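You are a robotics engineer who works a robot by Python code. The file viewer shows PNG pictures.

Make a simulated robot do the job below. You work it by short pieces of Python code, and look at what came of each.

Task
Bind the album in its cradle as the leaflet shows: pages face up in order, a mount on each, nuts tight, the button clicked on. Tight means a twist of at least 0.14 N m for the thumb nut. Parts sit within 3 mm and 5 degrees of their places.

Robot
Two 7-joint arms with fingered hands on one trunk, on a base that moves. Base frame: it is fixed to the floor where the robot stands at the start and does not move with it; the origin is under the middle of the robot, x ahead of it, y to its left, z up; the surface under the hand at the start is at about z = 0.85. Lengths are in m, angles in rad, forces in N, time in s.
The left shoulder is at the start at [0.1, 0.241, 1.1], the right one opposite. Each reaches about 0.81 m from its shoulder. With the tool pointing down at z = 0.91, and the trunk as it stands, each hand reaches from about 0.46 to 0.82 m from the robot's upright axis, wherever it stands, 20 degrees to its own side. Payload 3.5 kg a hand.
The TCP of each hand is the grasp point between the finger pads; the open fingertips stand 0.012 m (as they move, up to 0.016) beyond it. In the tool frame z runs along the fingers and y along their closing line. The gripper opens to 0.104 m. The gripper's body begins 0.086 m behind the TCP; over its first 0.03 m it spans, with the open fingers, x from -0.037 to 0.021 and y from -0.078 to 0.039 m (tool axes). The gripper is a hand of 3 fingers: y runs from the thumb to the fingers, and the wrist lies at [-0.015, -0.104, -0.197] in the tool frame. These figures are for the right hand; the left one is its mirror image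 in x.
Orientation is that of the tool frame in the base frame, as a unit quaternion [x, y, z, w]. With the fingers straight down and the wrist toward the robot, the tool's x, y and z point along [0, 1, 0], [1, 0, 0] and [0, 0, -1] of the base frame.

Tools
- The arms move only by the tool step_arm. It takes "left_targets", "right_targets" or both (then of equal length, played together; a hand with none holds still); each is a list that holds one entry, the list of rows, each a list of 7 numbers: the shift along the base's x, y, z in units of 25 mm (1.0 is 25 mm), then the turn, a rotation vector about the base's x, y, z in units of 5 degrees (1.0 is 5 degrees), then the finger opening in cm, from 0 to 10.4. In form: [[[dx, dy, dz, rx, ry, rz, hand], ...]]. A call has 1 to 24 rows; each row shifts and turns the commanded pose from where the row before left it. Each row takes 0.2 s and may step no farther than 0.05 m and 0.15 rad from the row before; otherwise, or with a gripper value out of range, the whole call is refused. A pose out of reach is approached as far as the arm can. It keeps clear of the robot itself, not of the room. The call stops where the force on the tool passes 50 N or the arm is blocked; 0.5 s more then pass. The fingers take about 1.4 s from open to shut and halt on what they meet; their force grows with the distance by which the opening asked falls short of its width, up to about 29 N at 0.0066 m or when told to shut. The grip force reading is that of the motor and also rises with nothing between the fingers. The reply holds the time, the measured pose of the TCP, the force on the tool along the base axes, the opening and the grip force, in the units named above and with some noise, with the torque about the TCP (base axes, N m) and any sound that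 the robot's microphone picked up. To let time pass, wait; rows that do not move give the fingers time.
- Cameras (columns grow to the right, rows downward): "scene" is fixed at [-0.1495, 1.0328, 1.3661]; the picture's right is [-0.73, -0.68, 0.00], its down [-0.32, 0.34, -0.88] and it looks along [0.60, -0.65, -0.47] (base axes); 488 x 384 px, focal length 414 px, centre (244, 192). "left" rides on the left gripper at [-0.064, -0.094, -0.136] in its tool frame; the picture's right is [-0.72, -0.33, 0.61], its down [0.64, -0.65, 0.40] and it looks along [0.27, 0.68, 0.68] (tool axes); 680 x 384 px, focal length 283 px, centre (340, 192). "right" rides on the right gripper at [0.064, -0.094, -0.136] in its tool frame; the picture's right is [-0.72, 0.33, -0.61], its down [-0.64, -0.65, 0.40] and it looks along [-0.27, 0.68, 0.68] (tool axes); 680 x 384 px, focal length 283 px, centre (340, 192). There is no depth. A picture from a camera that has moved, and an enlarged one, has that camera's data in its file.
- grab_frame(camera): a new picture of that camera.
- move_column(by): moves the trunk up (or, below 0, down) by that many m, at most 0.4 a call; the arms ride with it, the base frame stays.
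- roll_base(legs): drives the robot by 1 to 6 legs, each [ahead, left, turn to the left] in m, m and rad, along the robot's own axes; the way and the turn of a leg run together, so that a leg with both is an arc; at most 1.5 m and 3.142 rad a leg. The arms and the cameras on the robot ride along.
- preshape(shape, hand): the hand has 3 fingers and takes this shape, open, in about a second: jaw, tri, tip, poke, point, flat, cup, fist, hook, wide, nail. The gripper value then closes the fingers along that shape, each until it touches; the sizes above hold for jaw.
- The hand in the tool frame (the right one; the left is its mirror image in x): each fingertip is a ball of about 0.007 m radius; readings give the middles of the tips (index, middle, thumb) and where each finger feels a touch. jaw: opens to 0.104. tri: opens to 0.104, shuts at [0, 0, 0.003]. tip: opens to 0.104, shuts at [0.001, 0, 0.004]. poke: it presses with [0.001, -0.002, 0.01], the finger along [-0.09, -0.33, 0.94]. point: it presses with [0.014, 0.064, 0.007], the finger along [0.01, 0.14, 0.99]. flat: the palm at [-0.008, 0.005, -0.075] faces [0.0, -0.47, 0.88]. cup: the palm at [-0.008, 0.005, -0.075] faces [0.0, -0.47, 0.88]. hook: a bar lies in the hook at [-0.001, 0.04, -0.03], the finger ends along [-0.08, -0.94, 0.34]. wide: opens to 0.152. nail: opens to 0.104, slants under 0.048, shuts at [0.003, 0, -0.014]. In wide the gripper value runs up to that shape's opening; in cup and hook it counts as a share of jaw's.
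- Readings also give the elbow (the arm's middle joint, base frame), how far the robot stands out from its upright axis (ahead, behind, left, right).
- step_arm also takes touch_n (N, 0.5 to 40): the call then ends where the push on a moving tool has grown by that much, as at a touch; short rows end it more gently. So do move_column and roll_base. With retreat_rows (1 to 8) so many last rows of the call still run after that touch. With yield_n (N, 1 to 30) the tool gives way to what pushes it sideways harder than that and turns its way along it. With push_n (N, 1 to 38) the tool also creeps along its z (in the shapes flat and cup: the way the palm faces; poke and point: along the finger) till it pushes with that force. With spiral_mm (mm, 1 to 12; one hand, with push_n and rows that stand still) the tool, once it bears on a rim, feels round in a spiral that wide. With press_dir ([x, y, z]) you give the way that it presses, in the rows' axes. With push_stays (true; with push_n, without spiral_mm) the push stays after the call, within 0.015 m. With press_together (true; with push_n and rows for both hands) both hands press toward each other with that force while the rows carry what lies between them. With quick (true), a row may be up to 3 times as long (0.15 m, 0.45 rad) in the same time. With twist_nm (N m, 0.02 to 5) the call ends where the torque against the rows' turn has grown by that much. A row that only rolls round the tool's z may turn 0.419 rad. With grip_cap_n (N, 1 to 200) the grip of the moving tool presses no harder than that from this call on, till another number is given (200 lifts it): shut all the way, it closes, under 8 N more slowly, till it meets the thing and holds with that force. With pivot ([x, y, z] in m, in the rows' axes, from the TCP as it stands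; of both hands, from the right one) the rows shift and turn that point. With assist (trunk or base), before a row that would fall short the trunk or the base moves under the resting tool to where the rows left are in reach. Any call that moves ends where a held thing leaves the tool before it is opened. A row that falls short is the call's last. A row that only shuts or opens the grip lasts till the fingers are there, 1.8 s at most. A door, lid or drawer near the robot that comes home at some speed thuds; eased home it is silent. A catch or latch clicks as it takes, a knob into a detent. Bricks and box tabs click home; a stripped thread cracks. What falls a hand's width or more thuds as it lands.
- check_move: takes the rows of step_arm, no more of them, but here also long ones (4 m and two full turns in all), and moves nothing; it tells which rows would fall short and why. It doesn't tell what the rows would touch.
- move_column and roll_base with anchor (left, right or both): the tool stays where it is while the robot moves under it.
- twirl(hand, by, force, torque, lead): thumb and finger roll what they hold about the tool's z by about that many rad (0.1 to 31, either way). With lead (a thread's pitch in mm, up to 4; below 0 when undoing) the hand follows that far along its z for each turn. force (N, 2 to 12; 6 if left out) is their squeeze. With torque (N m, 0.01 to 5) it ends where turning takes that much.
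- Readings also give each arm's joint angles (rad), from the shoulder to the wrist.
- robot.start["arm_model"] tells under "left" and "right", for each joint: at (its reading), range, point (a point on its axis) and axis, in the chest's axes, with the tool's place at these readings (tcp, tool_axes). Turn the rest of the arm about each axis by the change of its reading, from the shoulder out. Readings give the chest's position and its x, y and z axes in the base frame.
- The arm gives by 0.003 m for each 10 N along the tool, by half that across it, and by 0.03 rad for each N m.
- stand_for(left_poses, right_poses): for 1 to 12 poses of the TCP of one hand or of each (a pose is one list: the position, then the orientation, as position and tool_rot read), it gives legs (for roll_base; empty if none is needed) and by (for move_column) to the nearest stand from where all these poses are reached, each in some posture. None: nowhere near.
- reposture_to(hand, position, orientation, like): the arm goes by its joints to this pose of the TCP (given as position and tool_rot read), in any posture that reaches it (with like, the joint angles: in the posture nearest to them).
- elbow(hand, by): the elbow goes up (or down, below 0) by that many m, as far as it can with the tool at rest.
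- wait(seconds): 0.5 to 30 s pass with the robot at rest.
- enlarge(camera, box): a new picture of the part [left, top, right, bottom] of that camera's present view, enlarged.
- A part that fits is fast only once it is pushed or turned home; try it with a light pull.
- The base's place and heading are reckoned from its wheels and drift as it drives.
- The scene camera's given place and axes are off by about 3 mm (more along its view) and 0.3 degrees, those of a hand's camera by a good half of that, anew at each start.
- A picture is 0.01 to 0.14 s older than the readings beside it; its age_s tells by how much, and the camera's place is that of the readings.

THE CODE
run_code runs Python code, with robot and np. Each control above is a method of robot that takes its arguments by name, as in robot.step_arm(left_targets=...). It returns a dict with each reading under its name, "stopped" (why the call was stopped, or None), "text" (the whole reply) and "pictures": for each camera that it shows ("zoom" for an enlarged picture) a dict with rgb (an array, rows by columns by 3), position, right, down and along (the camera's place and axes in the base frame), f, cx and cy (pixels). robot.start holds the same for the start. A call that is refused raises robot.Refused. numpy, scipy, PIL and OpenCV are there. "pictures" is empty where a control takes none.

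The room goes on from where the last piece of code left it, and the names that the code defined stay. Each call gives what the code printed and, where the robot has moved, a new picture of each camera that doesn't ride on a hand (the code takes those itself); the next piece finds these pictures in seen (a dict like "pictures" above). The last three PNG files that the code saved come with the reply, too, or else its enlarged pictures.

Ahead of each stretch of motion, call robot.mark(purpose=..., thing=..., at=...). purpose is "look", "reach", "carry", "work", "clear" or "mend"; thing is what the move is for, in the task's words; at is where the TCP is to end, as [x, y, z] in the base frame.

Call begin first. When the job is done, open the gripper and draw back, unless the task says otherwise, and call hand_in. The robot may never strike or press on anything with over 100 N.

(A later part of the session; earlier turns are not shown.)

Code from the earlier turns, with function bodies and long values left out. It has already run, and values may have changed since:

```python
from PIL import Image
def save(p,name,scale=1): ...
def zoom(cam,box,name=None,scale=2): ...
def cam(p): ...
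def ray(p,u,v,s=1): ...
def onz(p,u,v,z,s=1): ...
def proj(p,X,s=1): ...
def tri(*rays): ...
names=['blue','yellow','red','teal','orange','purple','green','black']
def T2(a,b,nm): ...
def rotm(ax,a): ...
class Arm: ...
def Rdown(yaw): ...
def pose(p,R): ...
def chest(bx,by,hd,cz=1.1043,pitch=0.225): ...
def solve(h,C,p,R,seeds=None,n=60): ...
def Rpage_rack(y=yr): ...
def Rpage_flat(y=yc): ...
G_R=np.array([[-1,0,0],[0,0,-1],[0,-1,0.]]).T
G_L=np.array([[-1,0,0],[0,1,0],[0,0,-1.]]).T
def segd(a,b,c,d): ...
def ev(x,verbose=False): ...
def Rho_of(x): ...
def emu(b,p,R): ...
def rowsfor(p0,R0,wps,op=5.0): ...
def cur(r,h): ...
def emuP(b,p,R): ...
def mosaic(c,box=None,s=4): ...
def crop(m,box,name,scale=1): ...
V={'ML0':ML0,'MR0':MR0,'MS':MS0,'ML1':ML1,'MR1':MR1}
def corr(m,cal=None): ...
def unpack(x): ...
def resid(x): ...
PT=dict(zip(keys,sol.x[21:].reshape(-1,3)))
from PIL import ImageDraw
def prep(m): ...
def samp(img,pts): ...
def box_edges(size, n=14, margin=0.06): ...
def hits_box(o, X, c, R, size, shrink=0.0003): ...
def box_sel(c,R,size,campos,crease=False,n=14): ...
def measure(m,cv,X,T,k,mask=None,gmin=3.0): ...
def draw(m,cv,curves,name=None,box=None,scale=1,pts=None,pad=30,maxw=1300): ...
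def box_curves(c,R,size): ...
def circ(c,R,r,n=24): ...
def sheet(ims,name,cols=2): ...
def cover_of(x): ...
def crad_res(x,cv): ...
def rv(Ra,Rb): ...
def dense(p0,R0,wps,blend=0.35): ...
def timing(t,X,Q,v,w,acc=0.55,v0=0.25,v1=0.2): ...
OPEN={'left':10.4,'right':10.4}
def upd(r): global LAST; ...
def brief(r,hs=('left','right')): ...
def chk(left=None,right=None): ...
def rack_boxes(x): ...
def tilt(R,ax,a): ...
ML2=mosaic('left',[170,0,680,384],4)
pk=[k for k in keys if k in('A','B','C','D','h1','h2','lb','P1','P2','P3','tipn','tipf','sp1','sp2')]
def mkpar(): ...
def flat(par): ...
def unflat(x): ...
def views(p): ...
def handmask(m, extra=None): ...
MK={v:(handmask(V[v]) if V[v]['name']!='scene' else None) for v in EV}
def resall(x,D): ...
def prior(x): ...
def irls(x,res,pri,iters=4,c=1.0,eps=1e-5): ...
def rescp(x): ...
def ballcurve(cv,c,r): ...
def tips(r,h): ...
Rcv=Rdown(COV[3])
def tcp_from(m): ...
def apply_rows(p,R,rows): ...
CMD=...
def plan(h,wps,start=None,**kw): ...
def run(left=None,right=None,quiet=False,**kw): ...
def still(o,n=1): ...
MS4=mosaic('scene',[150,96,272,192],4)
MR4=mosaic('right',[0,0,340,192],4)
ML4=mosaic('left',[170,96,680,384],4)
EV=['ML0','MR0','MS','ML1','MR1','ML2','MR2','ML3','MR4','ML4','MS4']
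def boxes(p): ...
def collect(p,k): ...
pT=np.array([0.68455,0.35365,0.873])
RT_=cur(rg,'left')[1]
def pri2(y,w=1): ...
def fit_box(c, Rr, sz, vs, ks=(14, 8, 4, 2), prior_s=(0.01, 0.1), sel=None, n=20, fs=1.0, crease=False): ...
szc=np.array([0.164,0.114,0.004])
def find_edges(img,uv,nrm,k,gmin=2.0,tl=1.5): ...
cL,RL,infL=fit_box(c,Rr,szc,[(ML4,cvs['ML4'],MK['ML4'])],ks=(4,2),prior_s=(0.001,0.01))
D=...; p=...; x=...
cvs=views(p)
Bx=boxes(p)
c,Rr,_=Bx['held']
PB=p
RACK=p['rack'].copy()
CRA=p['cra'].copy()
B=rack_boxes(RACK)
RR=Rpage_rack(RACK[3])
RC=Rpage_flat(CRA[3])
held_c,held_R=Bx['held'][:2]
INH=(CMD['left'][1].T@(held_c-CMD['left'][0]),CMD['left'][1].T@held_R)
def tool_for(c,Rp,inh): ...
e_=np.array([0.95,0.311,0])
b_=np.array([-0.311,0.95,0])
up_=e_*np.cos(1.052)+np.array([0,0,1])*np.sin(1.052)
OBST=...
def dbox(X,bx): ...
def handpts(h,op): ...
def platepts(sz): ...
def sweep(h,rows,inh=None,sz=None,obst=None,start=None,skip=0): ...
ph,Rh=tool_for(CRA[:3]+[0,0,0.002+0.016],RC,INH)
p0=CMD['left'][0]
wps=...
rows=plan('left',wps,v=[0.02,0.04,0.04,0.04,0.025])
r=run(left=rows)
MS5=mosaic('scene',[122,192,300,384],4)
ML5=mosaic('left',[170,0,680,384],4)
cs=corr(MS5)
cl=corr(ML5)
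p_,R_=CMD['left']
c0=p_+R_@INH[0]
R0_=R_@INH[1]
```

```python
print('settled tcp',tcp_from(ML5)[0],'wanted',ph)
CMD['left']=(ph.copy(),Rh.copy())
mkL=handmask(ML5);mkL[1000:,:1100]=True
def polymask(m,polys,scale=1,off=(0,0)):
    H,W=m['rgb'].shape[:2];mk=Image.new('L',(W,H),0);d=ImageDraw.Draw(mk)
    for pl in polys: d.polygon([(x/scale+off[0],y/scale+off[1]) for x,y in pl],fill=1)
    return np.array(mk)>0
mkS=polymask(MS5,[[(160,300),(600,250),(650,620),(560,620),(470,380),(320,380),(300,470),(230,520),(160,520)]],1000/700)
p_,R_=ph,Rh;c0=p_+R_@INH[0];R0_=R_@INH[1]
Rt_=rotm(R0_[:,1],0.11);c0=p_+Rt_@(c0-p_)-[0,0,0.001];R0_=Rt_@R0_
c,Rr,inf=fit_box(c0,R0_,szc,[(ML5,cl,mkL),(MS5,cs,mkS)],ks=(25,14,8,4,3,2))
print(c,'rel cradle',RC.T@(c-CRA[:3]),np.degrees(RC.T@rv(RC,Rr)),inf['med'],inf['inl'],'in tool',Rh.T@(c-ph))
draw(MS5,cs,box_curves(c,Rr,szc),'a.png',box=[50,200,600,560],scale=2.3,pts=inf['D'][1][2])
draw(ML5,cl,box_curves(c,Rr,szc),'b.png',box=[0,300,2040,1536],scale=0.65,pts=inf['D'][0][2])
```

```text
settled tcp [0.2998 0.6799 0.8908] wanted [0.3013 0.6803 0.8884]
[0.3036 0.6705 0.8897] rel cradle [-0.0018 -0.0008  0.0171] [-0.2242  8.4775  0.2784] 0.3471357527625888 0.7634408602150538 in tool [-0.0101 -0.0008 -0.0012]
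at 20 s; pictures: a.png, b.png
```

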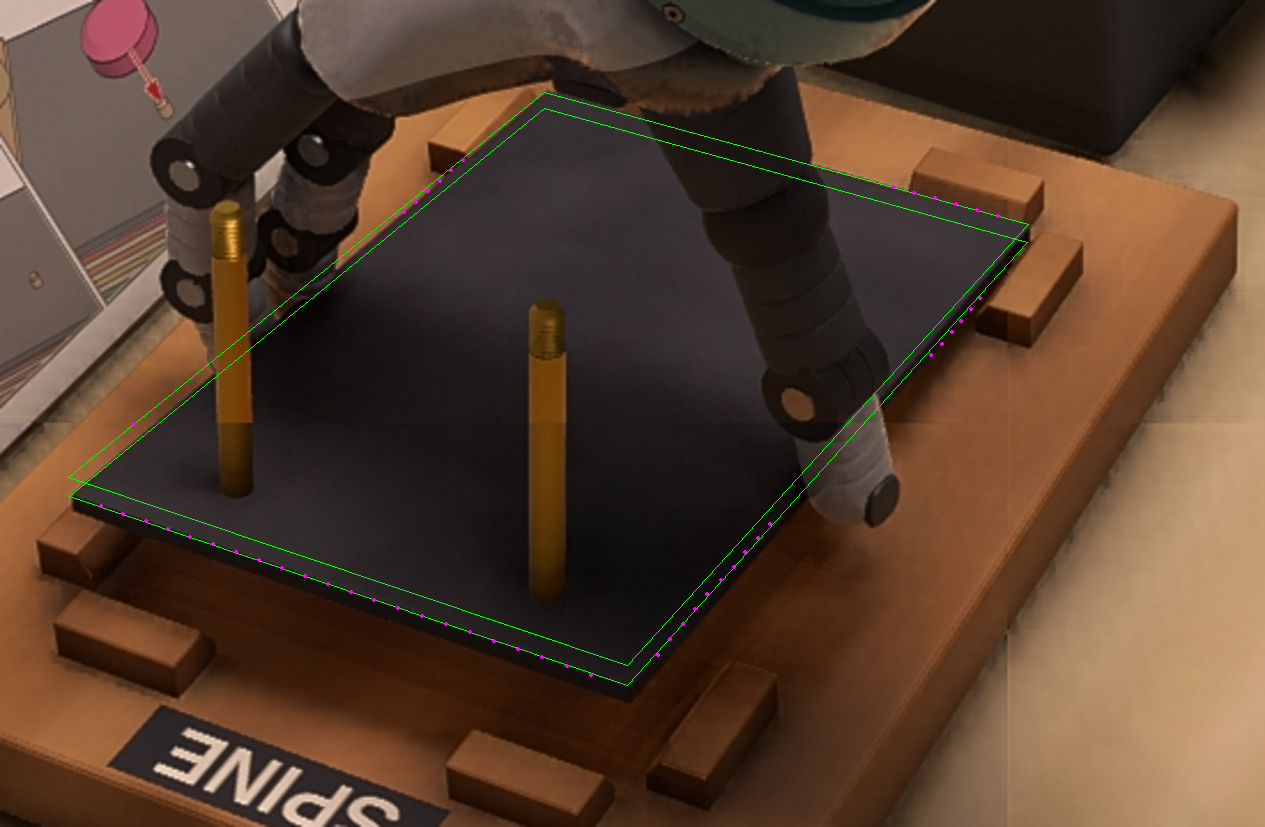

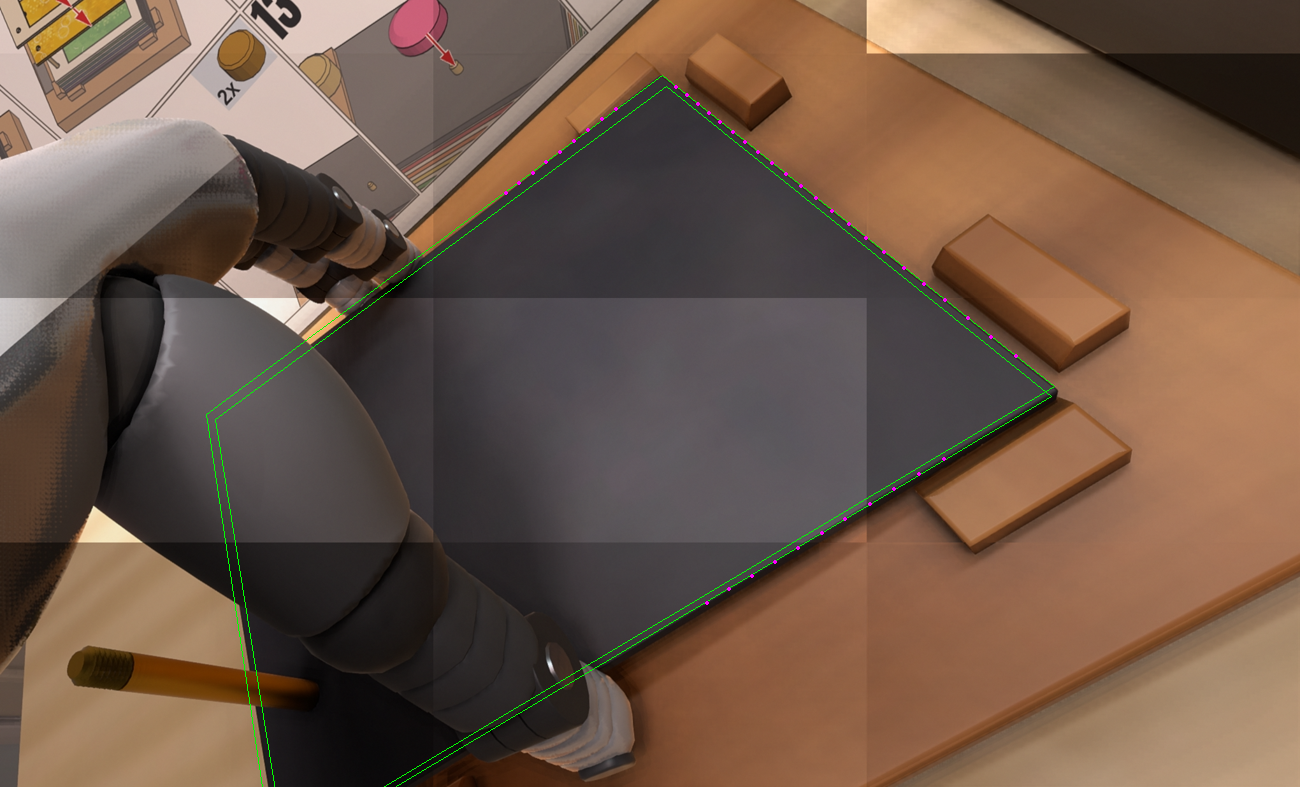

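```python
p_,R_=CMD['left']
d1=RC@[0.002,0.0008,-0.002]
rows=[list(map(float,np.r_[d1/0.025,0,0,0,10.0]))]+[[0,0,-0.0025/0.025,0,0,0,10.0]]*4
r=run(left=rows,touch_n=3)
MS6=mosaic('scene',[122,192,300,384],4);cs=corr(MS6)
q=robot.grab_frame(camera='left')['pictures']['left'];q['name']='left';print('settled',tcp_from(q)[0])
draw(MS6,cs,box_curves(CRA[:3]+[0,0,0.002],RC,szc),'a.png',box=[50,200,600,600],scale=2.3)
```

```text
(cmd reset) left [-0.4416  0.4687  7.0635] [-0.0769  0.0911 -0.0506]
t=21.1 stopped=stopped in row 5 (left hand): the force on the tool changed by as much as was asked; the commanded pose now lies on the row's line, as far along as the tool got
 left p=[0.3022, 0.6791, 0.8835] F=[-0.4, -0.2, -0.5] M=[-0.05, -0.06, 0.0] op=0.1084 gf=14.7 q=[1.1, 1.84, -1.08, 2.11, 1.3, -0.74, 0.54]
   left_touch=[[-0.0059, 0.0574, 0.0004], [0.0093, 0.0585, 0.0031], [-0.0006, -0.0578, -0.0016]]
   left joints allow a turn about the tool's z of=[3.316, -2.443] 
 left joints allow a turn about the tool's z of: [3.316, -2.443]
stopped in row 5 (left hand): the force on the tool changed by as much as was asked; the commanded pose now lies on the row's line, as far along as the tool got
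settled [0.3025 0.6782 0.8828]
at 21 s; pictures: scene, a.png
```

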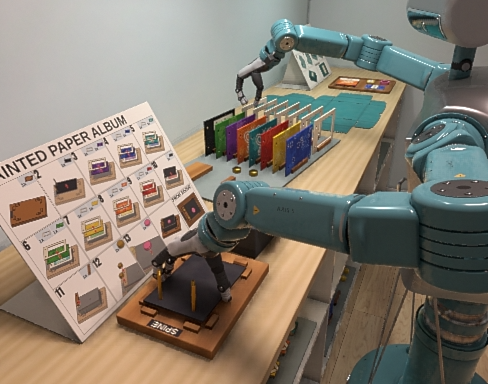

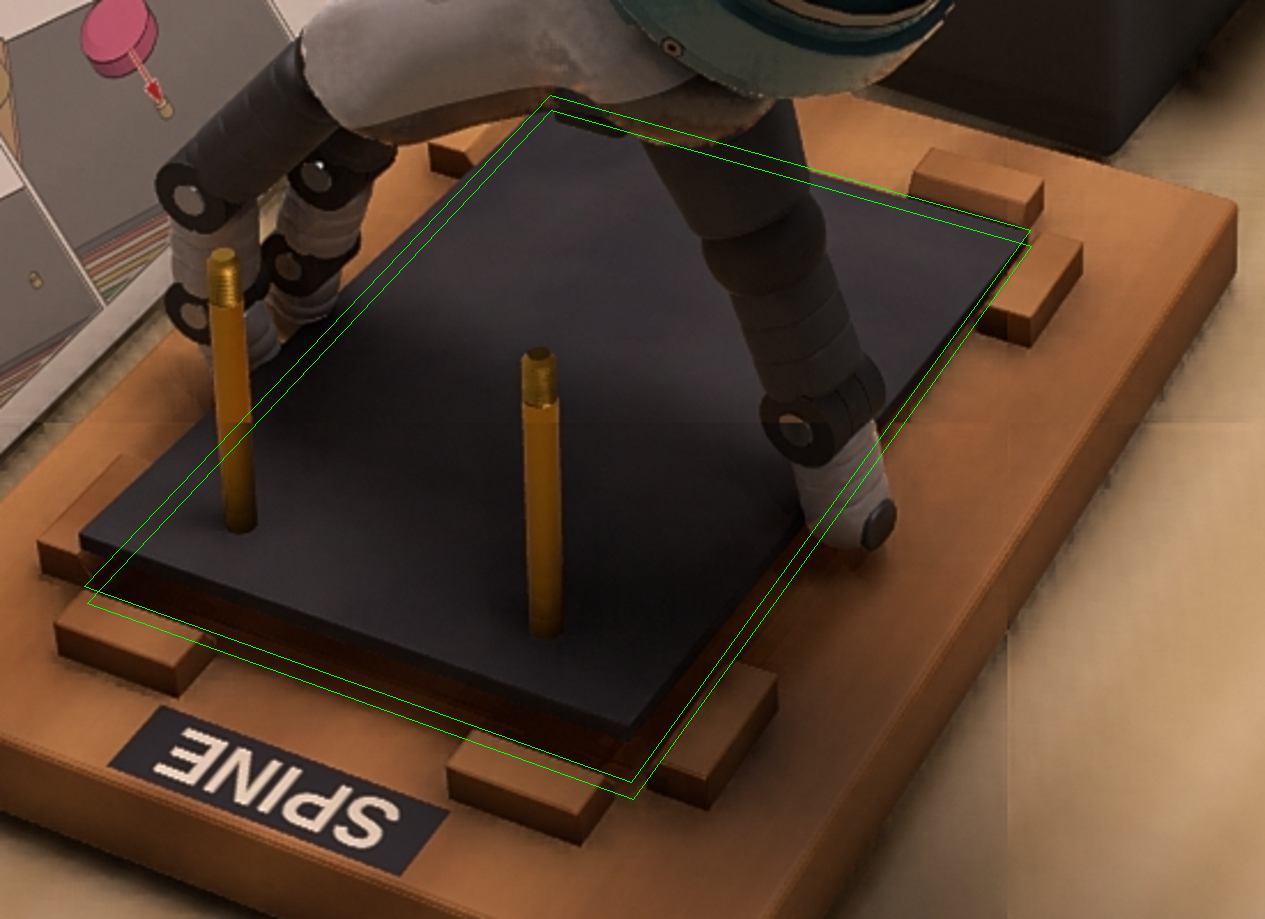

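```python
CMD['left']=(np.array([0.3027,0.6787,0.8828]),Rh.copy())
gRp=np.array([0.045,0.055-0.008,0]);gRm=np.array([0.045,0.055-0.003,0])
def grasp_pose(nm):
    c,Rr,sz=B[nm];g=(gRm if nm[0]=='m' else gRp).copy();g[1]+=(sz[1]-0.11)/2
    return c+Rr@g,Rr@G_R,g
pg,Rg,_=grasp_pose('purple')
robot.mark(purpose='clear',thing='back cover',at=list(map(float,CMD['left'][0]+[0,0,0.08])))
OPEN['left']=12.4
rl=still(12.4,3)+plan('left',[(CMD['left'][0]+[0,0,0.085],Rh)],v=0.03)
rr_=plan('right',[(pg+[0,0,0.03],Rg),(pg,Rg)],v=0.012,op=1.8)
print(len(rl),len(rr_),chk(left=rl,right=rr_))
r=run(left=rl,right=rr_)
MS7=mosaic('scene',[122,192,300,384],4);cs=corr(MS7)
draw(MS7,cs,box_curves(CRA[:3]+[0,0,0.002],RC,szc)[:1],'a.png',box=[50,200,600,600],scale=2.3)
ML7=mosaic('left',[170,0,680,384],4)
draw(ML7,corr(ML7),box_curves(CRA[:3]+[0,0,0.002],RC,szc)[:1],'b.png',box=[0,300,2040,1536],scale=0.65)
MR7=mosaic('right',[0,0,510,384],4);c=corr(MR7)
draw(MR7,c,sum([box_curves(*B[k]) for k in('purple','green')],[]),'c.png',box=[0,0,1700,1400],scale=0.75)
```

```text
7 5 (7, 'every row is in reach')
  err left [-1.4 -1.2 -1. ] [-0.03  0.34 -0.05]
  err right [ 0.1  0.2 -0.5] [0.06 0.25 0.05]
t=22.8 stopped=None
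 left p=[0.3013, 0.6775, 0.9668] F=[0.1, -0.2, 0.2] M=[0.01, 0.0, 0.0] op=0.1242 gf=0.0 q=[1.17, 1.87, -0.86, 2.09, 1.52, -0.98, 0.42]
   left joints allow a turn about the tool's z of=[1.92, -1.047]
 right p=[0.698, 0.0965, 0.9609] F=[-0.5, 0.2, -0.2] M=[-0.01, 0.02, -0.02] op=0.0166 gf=0.0 q=[1.9, 0.56, -1.53, 1.4, 1.12, -1.29, 0.97]
   right joints allow a turn about the tool's z of=[1.396, -1.396] 
 left joints allow a turn about the tool's z of: [1.92, -1.047]
right joints allow a turn about the tool's z of: [1.396, -1.396]
at 23 s; pictures: scene, a.png, b.png, c.png
```

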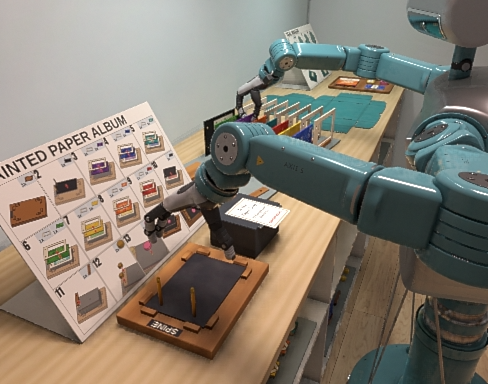

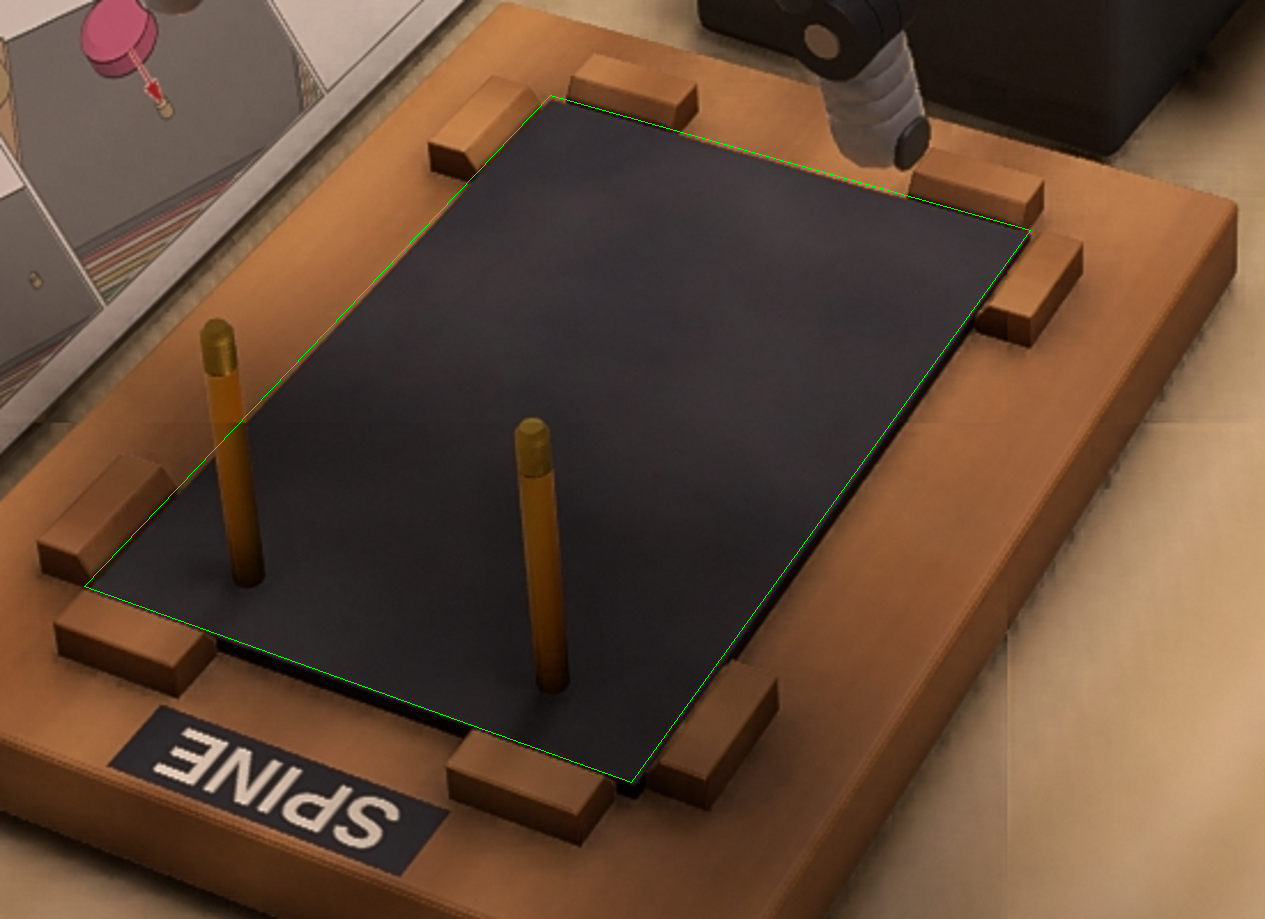

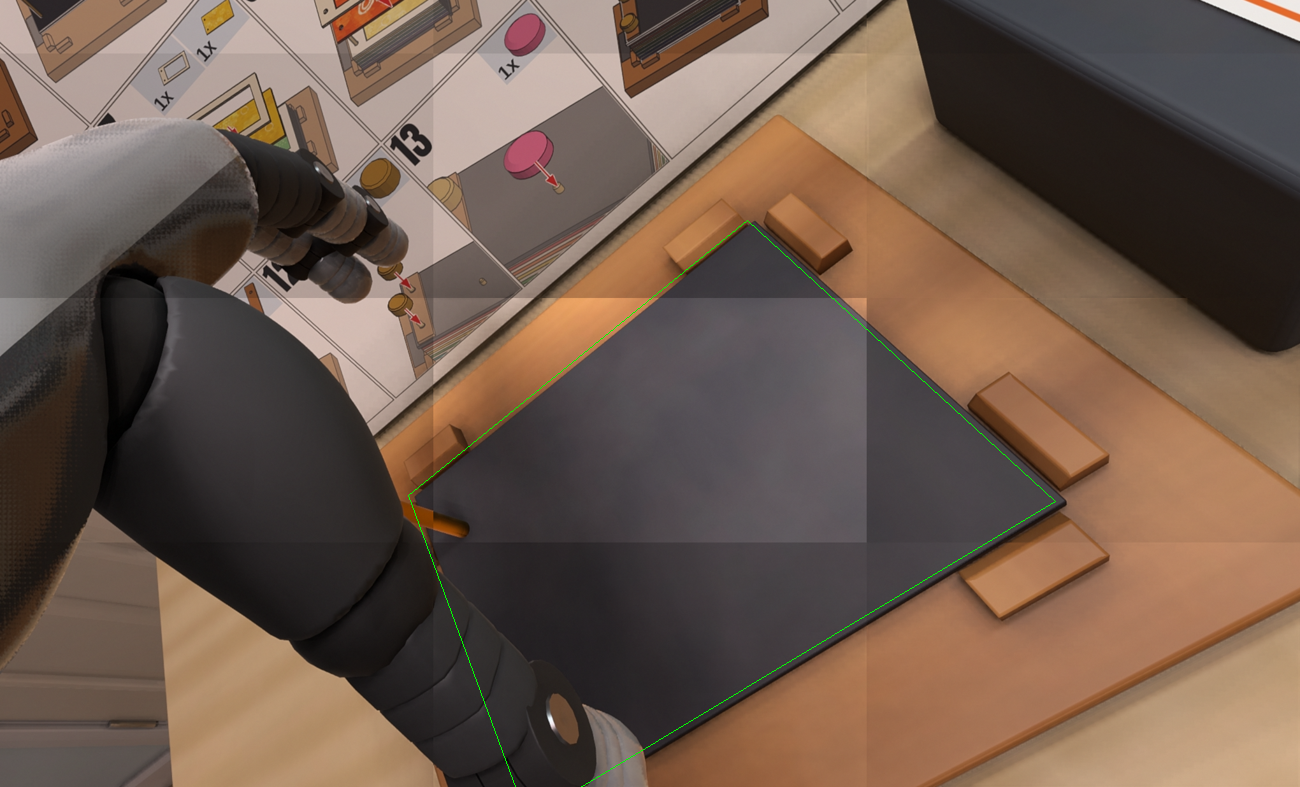

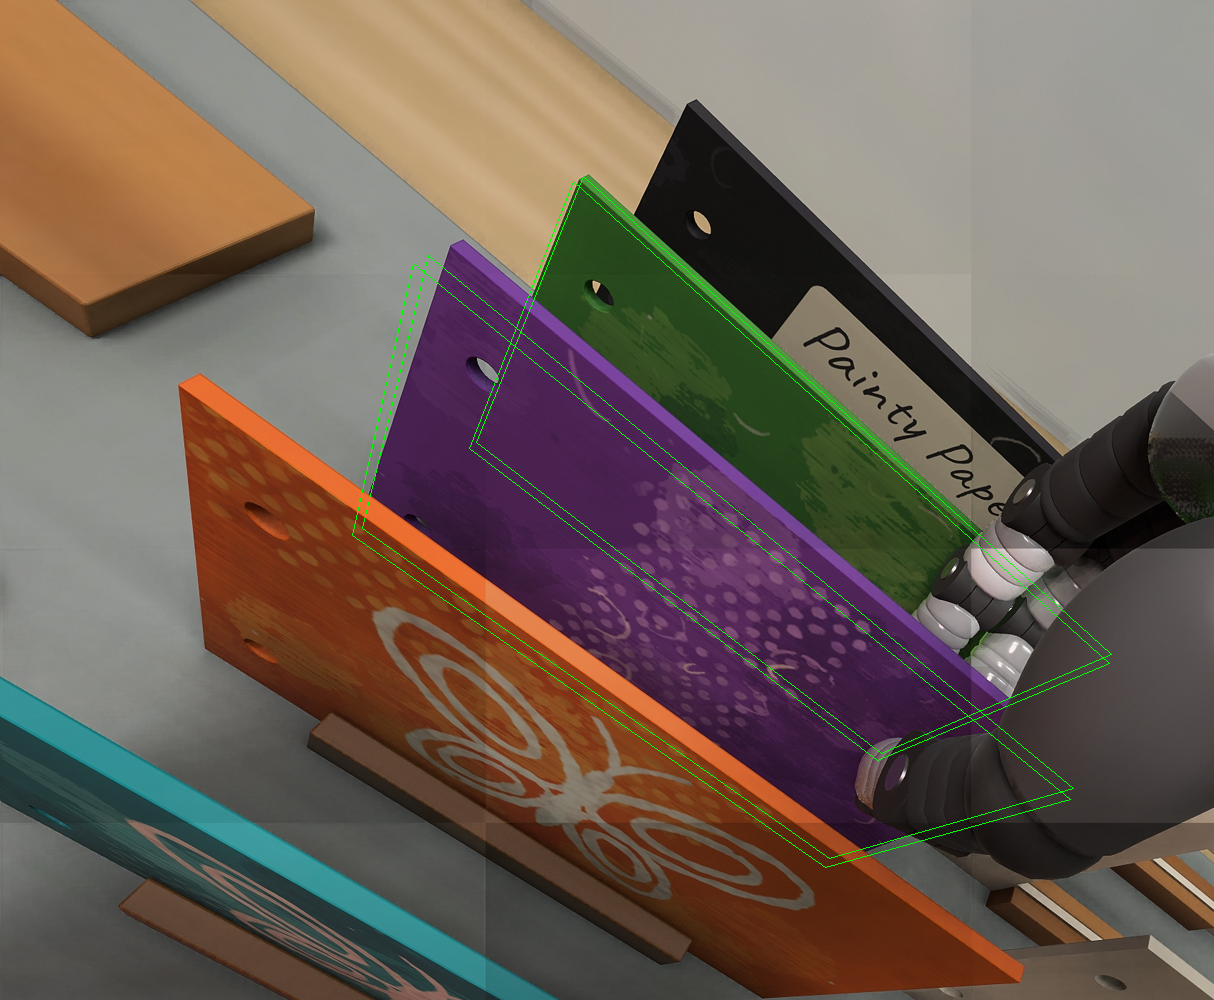

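```python
def hole_pts(hp,n=24):
    a=np.linspace(0,2*np.pi,n,endpoint=False);out=[];T=[]
    for s in(1,-1):
        out.append(np.c_[hp[0]+hp[2]*np.cos(a),s*hp[1]+hp[2]*np.sin(a),0*a]);T.append(np.c_[-np.sin(a),np.cos(a),0*a])
    return np.vstack(out),np.vstack(T)
cvs=views(PB);Bx=boxes(PB)
for grp,h0 in((['purple','orange','green','teal'],[-0.069,0.0325,0.0035]),(['black'],[-0.069,0.0325,0.0035])):
    hp=np.array(h0)
    for k in(8,4,2):
        Dd=[]
        for v in('ML2','MR2','MR4','MR0','ML0'):
            for nm in grp:
                c,Rr,sz=Bx[nm];P,T=hole_pts(hp);X=c+(P+[0,0,sz[2]/2])@Rr.T;vis=np.ones(len(X),bool)
                for n2,b2 in Bx.items():
                    if n2 not in(nm,'held'): vis&=~hits_box(cvs[v]['position'],X,b2[0],b2[1],b2[2]+0.004)
                uv,nr,ok=measure(V[v],cvs[v],X,T@Rr.T,k,MK[v]);ok&=vis
                if ok.sum(): Dd.append((v,nm,ok,uv,nr))
        def res(y):
            P,_=hole_pts(y);return np.concatenate([((proj(cvs[v],Bx[nm][0]+(P+[0,0,Bx[nm][2][2]/2])@Bx[nm][1].T)-uv)*nr).sum(1)[ok] for v,nm,ok,uv,nr in Dd])
        hp,rr,cov=irls(hp,res,lambda y:y*0,iters=2,c=k/3)
    print(grp,hp,len(rr),np.median(np.abs(rr)))
    if len(grp)>1: HP=hp.copy()
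# cover and posts in the cradle, from the fixed camera
def post_sil(base,R_,r,cpos,hs):
    ax=R_[:,2];d=base-cpos;d-=ax*(d@ax);d/=np.linalg.norm(d);s=np.cross(ax,d)
    return np.vstack([base+ax*h+s*r*sg for sg in(1,-1) for h in hs]),np.tile(ax,(2*len(hs),1))
y=np.array([0,0,0,-0.069,0.0325,0.003]);hs=np.linspace(0.006,0.047,14)
def cov_pose(y): return CRA[:3]+RC@[y[0],y[1],0.002],RC@rotm([0,0,1],y[2])
for k in(5,3,2):
    c,Rr=cov_pose(y);P,T=box_sel(c,Rr,szc,cs['position'],crease=True,n=20);keep=((np.abs(P[:,0])<0.3)|(np.abs(P[:,1])<0.22))&(P[:,2]>0);P,T=P[keep],T[keep]
    uv,nr,ok=measure(MS7,cs,c+(P*szc)@Rr.T,T@Rr.T,k)
    def posts(y):
        c,Rr=cov_pose(y);o=[post_sil(c+Rr@[y[3],s*y[4],0.002],Rr,y[5],cs['position'],hs) for s in(1,-1)]
        return np.vstack([a[0] for a in o]),np.vstack([a[1] for a in o])
    uv2,nr2,ok2=measure(MS7,cs,*posts(y),k)
    def res(y):
        c,Rr=cov_pose(y);return np.r_[((proj(cs,c+(P*szc)@Rr.T)-uv)*nr).sum(1)[ok],((proj(cs,posts(y)[0])-uv2)*nr2).sum(1)[ok2]]
    y,rr,cov=irls(y,res,lambda y:np.r_[(y[4]-HP[1])/0.0001],iters=2)
print(y*1000,np.median(np.abs(rr)),np.sqrt(np.diag(cov))*1000)
BC,BR=cov_pose(y);PY=y.copy()
cur_=[circ(BC+BR@[y[3],s*y[4],0.002+h],BR,rr_) for s in(1,-1) for h,rr_ in((0,y[5]),(0.050,y[5]),(0.059,0.002))]
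draw(MS7,cs,cur_,'a.png',box=[110,320,340,520],scale=5)
c,Rr,sz=Bx['purple'];c2,R2,_=Bx['orange']
draw(ML2,cvs['ML2'],[circ(cc+R_@[HP[0],HP[1],0.0015],R_,HP[2]) for cc,R_ in((c,Rr),(c2,R2))],'b.png',scale=4)
crop(ML4,[60,900,420,1080],'c.png',3)
```

```text
['purple', 'orange', 'green', 'teal'] [-0.0671  0.0322  0.0036] 564 0.36104645959804804
['black'] [-0.0677  0.0325  0.0032] 95 0.6134605344749614
[ -0.9154  -0.7951   1.7849 -66.9427  32.0987   2.9036] 0.24220306859080565 [0.1328 0.082  2.2533 0.271  0.0743 0.0584]
at 23 s; pictures: a.png, b.png, c.png
```

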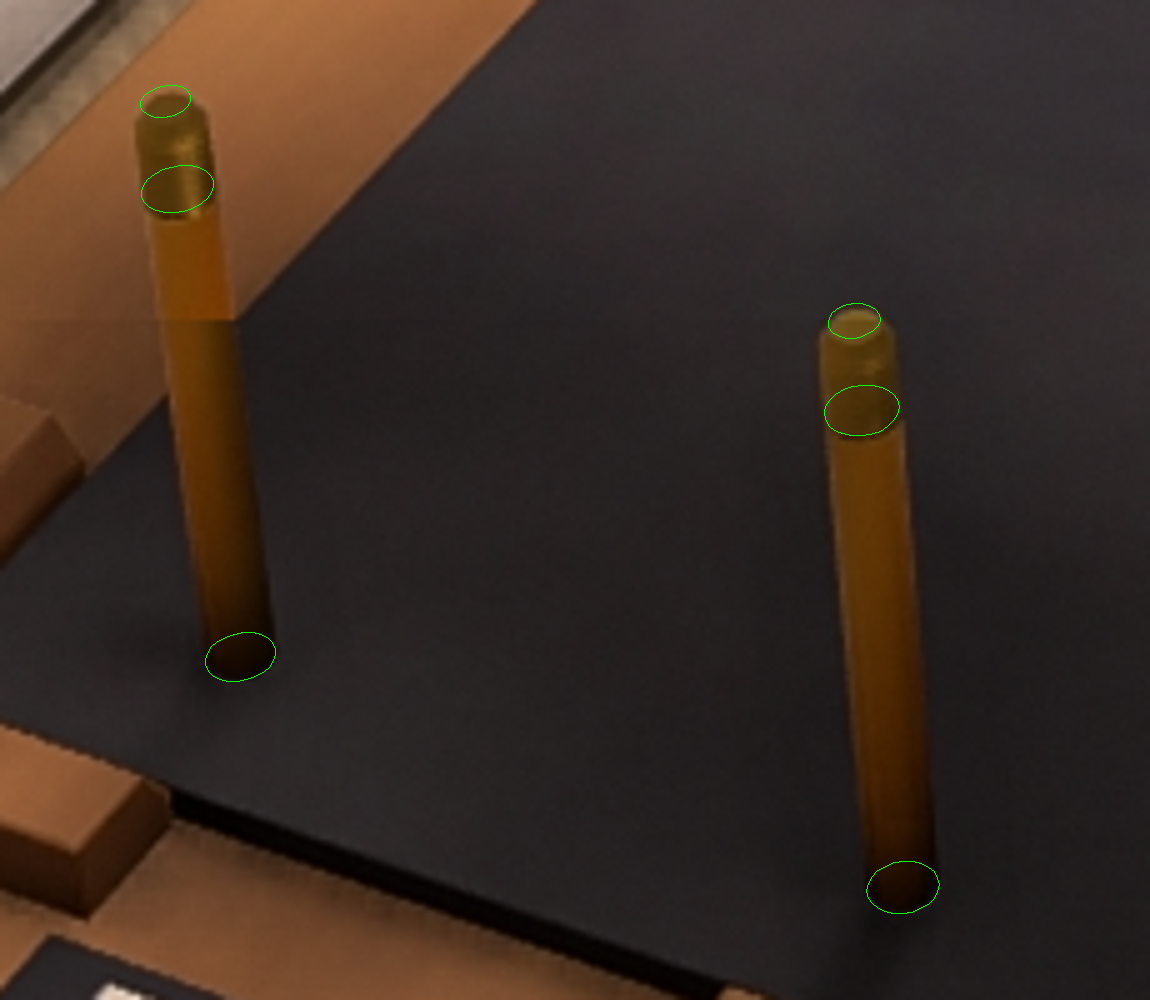

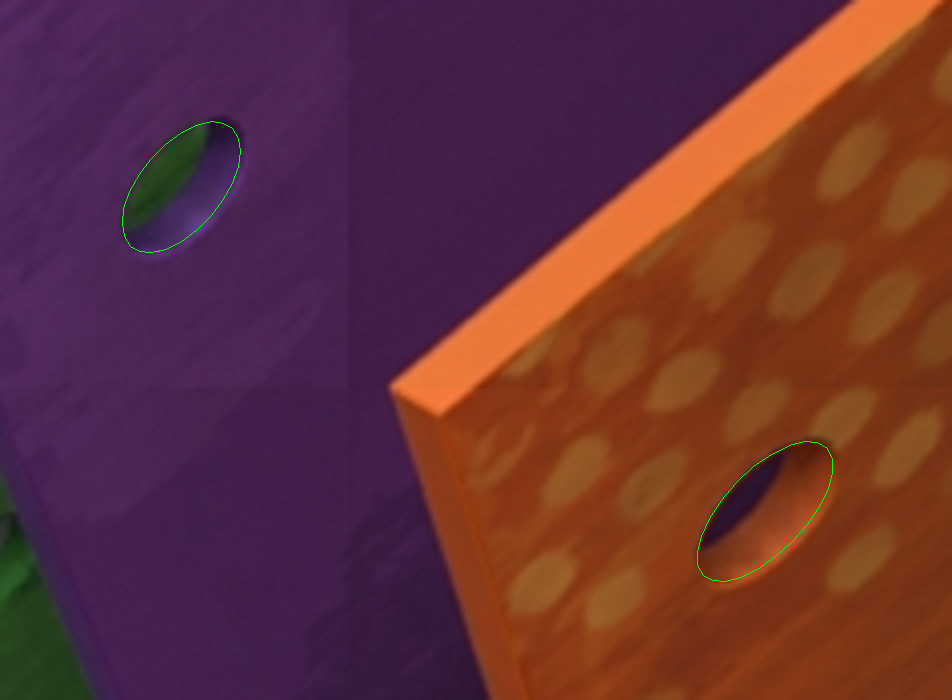

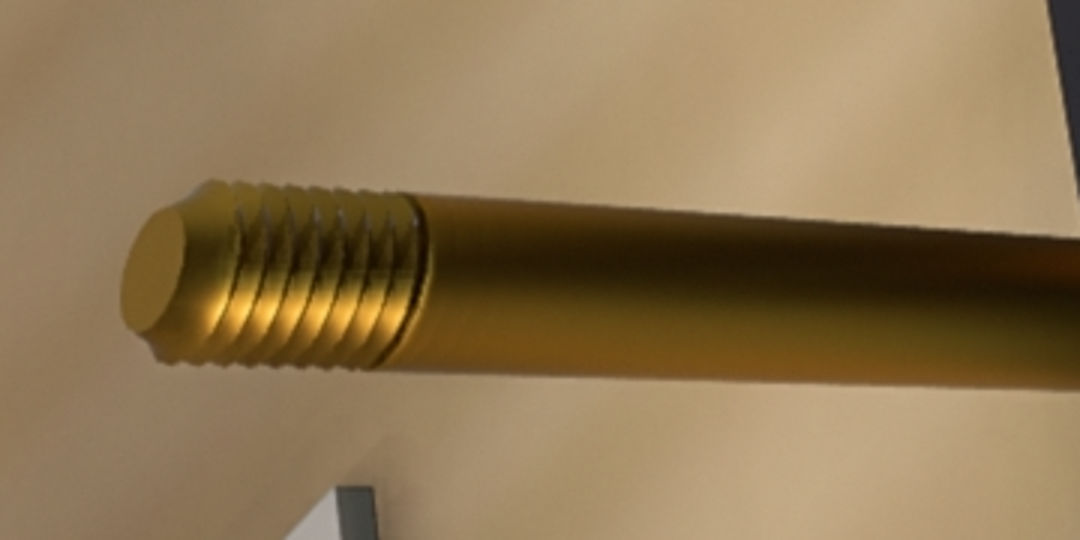

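```python
HP=np.array([-0.067,0.032,0.00365]);szp=np.array([0.16,0.11,0.003])
ZTIP=BC[2]+0.002+0.0585
PM=BC+BR@[PY[3],0,0]     # middle between the posts
robot.mark(purpose='reach',thing='purple page',at=list(map(float,pg)))
r=run(right=still(0.0),grip_cap_n=25);print(r['right_fingertips'])
Rho=Rho_of([0.1,1.0,-1.0]);Pho=np.array([0.43,0.42,1.10]);gL=np.array([-0.018,0,-0.002])
def poses_of(h,rows,N,start=None):
    p_,R_=start or CMD[h];out=[]
    for i in range(N):
        x=rows[i] if i<len(rows) else [0]*6+[rows[-1][6]]
        for half in(0,1):
            p_,R_=apply_rows(p_,R_,[[v/2 for v in x[:6]]]);out.append((p_,R_,x[6]))
    return out
def pair(rl,rr,holder,inh,sz):
    N=max(len(rl),len(rr));A={'left':poses_of('left',rl,N),'right':poses_of('right',rr,N)};o='left' if holder=='right' else 'right';dh=[];dp=[]
    for i in range(2*N):
        X={};
        for h in A:
            P,rad=handpts(h,A[h][i][2]);X[h]=(A[h][i][0]+P@A[h][i][1].T,rad)
        dh.append((np.linalg.norm(X['left'][0][:,None]-X['right'][0][None],axis=2)-X['left'][1][:,None]-X['right'][1][None]).min())
        p_,R_,_=A[holder][i];dp.append((dbox(X[o][0],(p_+R_@inh[0],R_@inh[1],sz))-X[o][1]).min())
    return 'hands',np.round(dh[1::2],3),'page',np.round(dp[1::2],3)
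LEFT_IN_RACK=set(B)
def obst(): return {**OBST,**{k:B[k] for k in LEFT_IN_RACK}}
def plan_fetch(nm):
    pg,Rg,g=grasp_pose(nm);u,w,n=RR.T
    inh=(G_R.T@(-g),G_R.T)
    pH,RH=Pho+Rho@(g-[0,(B[nm][2][1]-0.11)/2*0,0]),Rho@G_R
    W=[(pg+w*0.035,Rg,(0.3,0.3)),(pg+w*0.138-u*0.035,rotm(n,-0.3)@Rg,(0.25,0.45)),(pH-Rho[:,2]*0.0,RH)]
    rr=plan('right',W,v=[0.03,0.042,0.042])
    pL=Pho+Rho@(gL+[0,0,0.04]);RL=Rho@G_L
    p0,R0=CMD['left'];WL=[(pL,RL)]
    if p0[2]<0.955: WL=[(np.r_[p0[:2],0.975],R0,(0.4,0.25))]+WL
    rl=plan('left',WL,op=12.6)
    N=max(len(rl),len(rr))
    return plan('left',WL,op=12.6,n=N-1),plan('right',W,v=[0.03,0.042,0.042],n=N),inh,pH
LEFT_IN_RACK.discard('purple')
rl,rr_,inhR,pH=plan_fetch('purple')
print(chk(left=rl,right=rr_));print(pair(rl,rr_,'right',inhR,szp));print(sweep('right',rr_,inhR,szp,obst()));print(sweep('left',rl))
# would the grasp pose itself be allowed?
fin=apply_rows(*CMD['left'],rl);rl2=rl+still(12.6)+rowsfor(*fin,[(fin[0]-Rho[:,2]*0.043,fin[1])],12.6)
print(chk(left=rl2,right=rr_))
```

```text
err right [ 0.2  0.3 -0.6] [ 0.07  0.09 -0.03]
t=24.2 stopped=None
 right p=[0.6981, 0.0966, 0.9608] F=[0.3, -0.8, 0.2] M=[0.02, -0.08, -0.03] op=0.0 gf=25.1 q=[1.9, 0.56, -1.53, 1.4, 1.12, -1.29, 0.97]
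   right_mean force=[0.01, 0.11, 0.31]
   right_touch=[[0.0046, 0.0019, 0.0045], [-0.0094, 0.0022, 0.0036], [0.0013, -0.0008, 0.0034]]
   right joints allow a turn about the tool's z of=[1.396, -1.396] 
 right joints allow a turn about the tool's z of: [1.396, -1.396]
[[0.0043, 0.0065, 0.0042], [-0.0104, 0.0069, 0.003], [0.0006, -0.0058, 0.0034]]
(15, 'every row is in reach')
('hands', array([0.51 , 0.504, 0.499, 0.487, 0.445, 0.396, 0.346, 0.284, 0.225, 0.168, 0.113, 0.07 , 0.05 , 0.039, 0.037]), 'page', array([0.541, 0.517, 0.473, 0.418, 0.351, 0.286, 0.225, 0.167, 0.113, 0.068, 0.047, 0.035, 0.029, 0.027, 0.028]))
{'leaflet': (0.106, 9), 'box': (0.113, 12), 'm0': (0.158, 0), 'teal': (0.02, 6), 'm1': (0.126, 0), 'm3': (0.066, 0), 'm5': (0.037, 0), 'm6': (0.062, 0), 'm2': (0.092, 0), 'green': (0.023, 0), 'orange': (0.014, 4), 'm4': (0.032, 0), 'blue': (0.086, 7), 'red': (0.033, 6), 'yellow': (0.058, 7), 'black': (0.031, 0)}
{'leaflet': (0.081, 0), 'box': (0.099, 3)}
(16, 'every row is in reach')
at 24 s; pictures: scene
```

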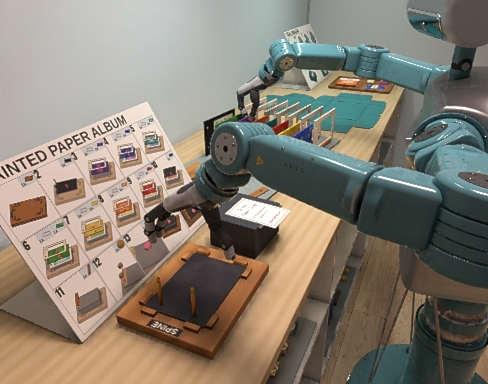

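```python
def plan_fetch(nm,lift=0.152,rot=-0.3,du=0.035):
    pg,Rg,g=grasp_pose(nm);u,w,n=RR.T
    inh=(G_R.T@(-g),G_R.T)
    pH,RH=Pho+Rho@g,Rho@G_R
    W=[(pg+w*0.035,Rg,(0.3,0.3)),(pg+w*lift-u*du,rotm(n,rot)@Rg,(0.25,0.4)),(pH,RH)]
    rr=plan('right',W,v=[0.03,0.042,0.042])
    pL=Pho+Rho@(gL+[0,0,0.04]);RL=Rho@G_L
    p0,R0=CMD['left'];WL=[(pL,RL)]
    if p0[2]<0.955: WL=[(np.r_[p0[:2],0.98],R0,(0.35,0.25))]+WL
    rl=plan('left',WL,op=12.6)
    N=max(len(rl),len(rr))
    return plan('left',WL,op=12.6,n=N),plan('right',W,v=[0.03,0.042,0.042],n=N),inh,pH
rl,rr_,inhR,pH=plan_fetch('purple')
OPEN['left']=12.4
for x_ in rl: x_[6]=12.4
print(chk(left=rl,right=rr_),sorted(sweep('right',rr_,inhR,szp,obst()).items(),key=lambda a:a[1])[:3],pair(rl,rr_,'right',inhR,szp)[3].min())
robot.mark(purpose='carry',thing='purple page',at=list(map(float,pH)))
r=run(left=rl,right=rr_);print(r['left_fingertips'],r['left_elbow'],r['right_elbow'])
HL=mosaic('left',None,2);HR=mosaic('right',None,2);HS=mosaic('scene',[122,0,366,192],4)
ims=[draw(m,corr(m),box_curves(Pho,Rho,szp)[:1],n_,box=[0,0,m['rgb'].shape[1],m['rgb'].shape[0]],scale=1) for m,n_ in((HL,'a.png'),(HR,'b.png'),(HS,'c.png'))]
```

```text
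(15, 'every row is in reach') [('orange', (0.022, 0)), ('green', (0.023, 0)), ('black', (0.031, 0))] 0.023
  err left [-2.4 -1.3 -0.9] [-0.14 -0.07 -0.02]
  err right [-1.2 -0.1 -0.2] [ 0.03 -0.14  0.04]
t=27.7 stopped=None
 left p=[0.4189, 0.4276, 1.1393] F=[0.5, -0.8, 0.0] M=[0.01, 0.01, -0.01] op=0.1242 gf=0.1 q=[1.58, 1.07, -0.58, 2.14, 1.62, -1.28, -0.24]
   left joints allow a turn about the tool's z of=[3.142, -2.793]
 right p=[0.4247, 0.3553, 1.0931] F=[-1.2, -0.2, -0.1] M=[-0.02, 0.01, 0.02] op=0.0 gf=24.9 q=[1.84, 0.25, -1.19, 1.61, 1.71, -1.23, 2.3]
   right_touch=[[0.0061, 0.002, 0.0044], [-0.009, 0.0023, 0.003], [0.0001, -0.0004, 0.0028]]
   right joints allow a turn about the tool's z of=[1.571, -3.665] 
 left joints allow a turn about the tool's z of: [3.142, -2.793]
right joints allow a turn about the tool's z of: [1.571, -3.665]
[[-0.0061, 0.0691, -0.0037], [0.0112, 0.0706, -0.0025], [0.0009, -0.0698, -0.0042]] [0.1256, 0.6573, 1.0934] [0.4526, -0.0747, 1.1265]
at 28 s; pictures: scene, a.png, b.png, c.png
```

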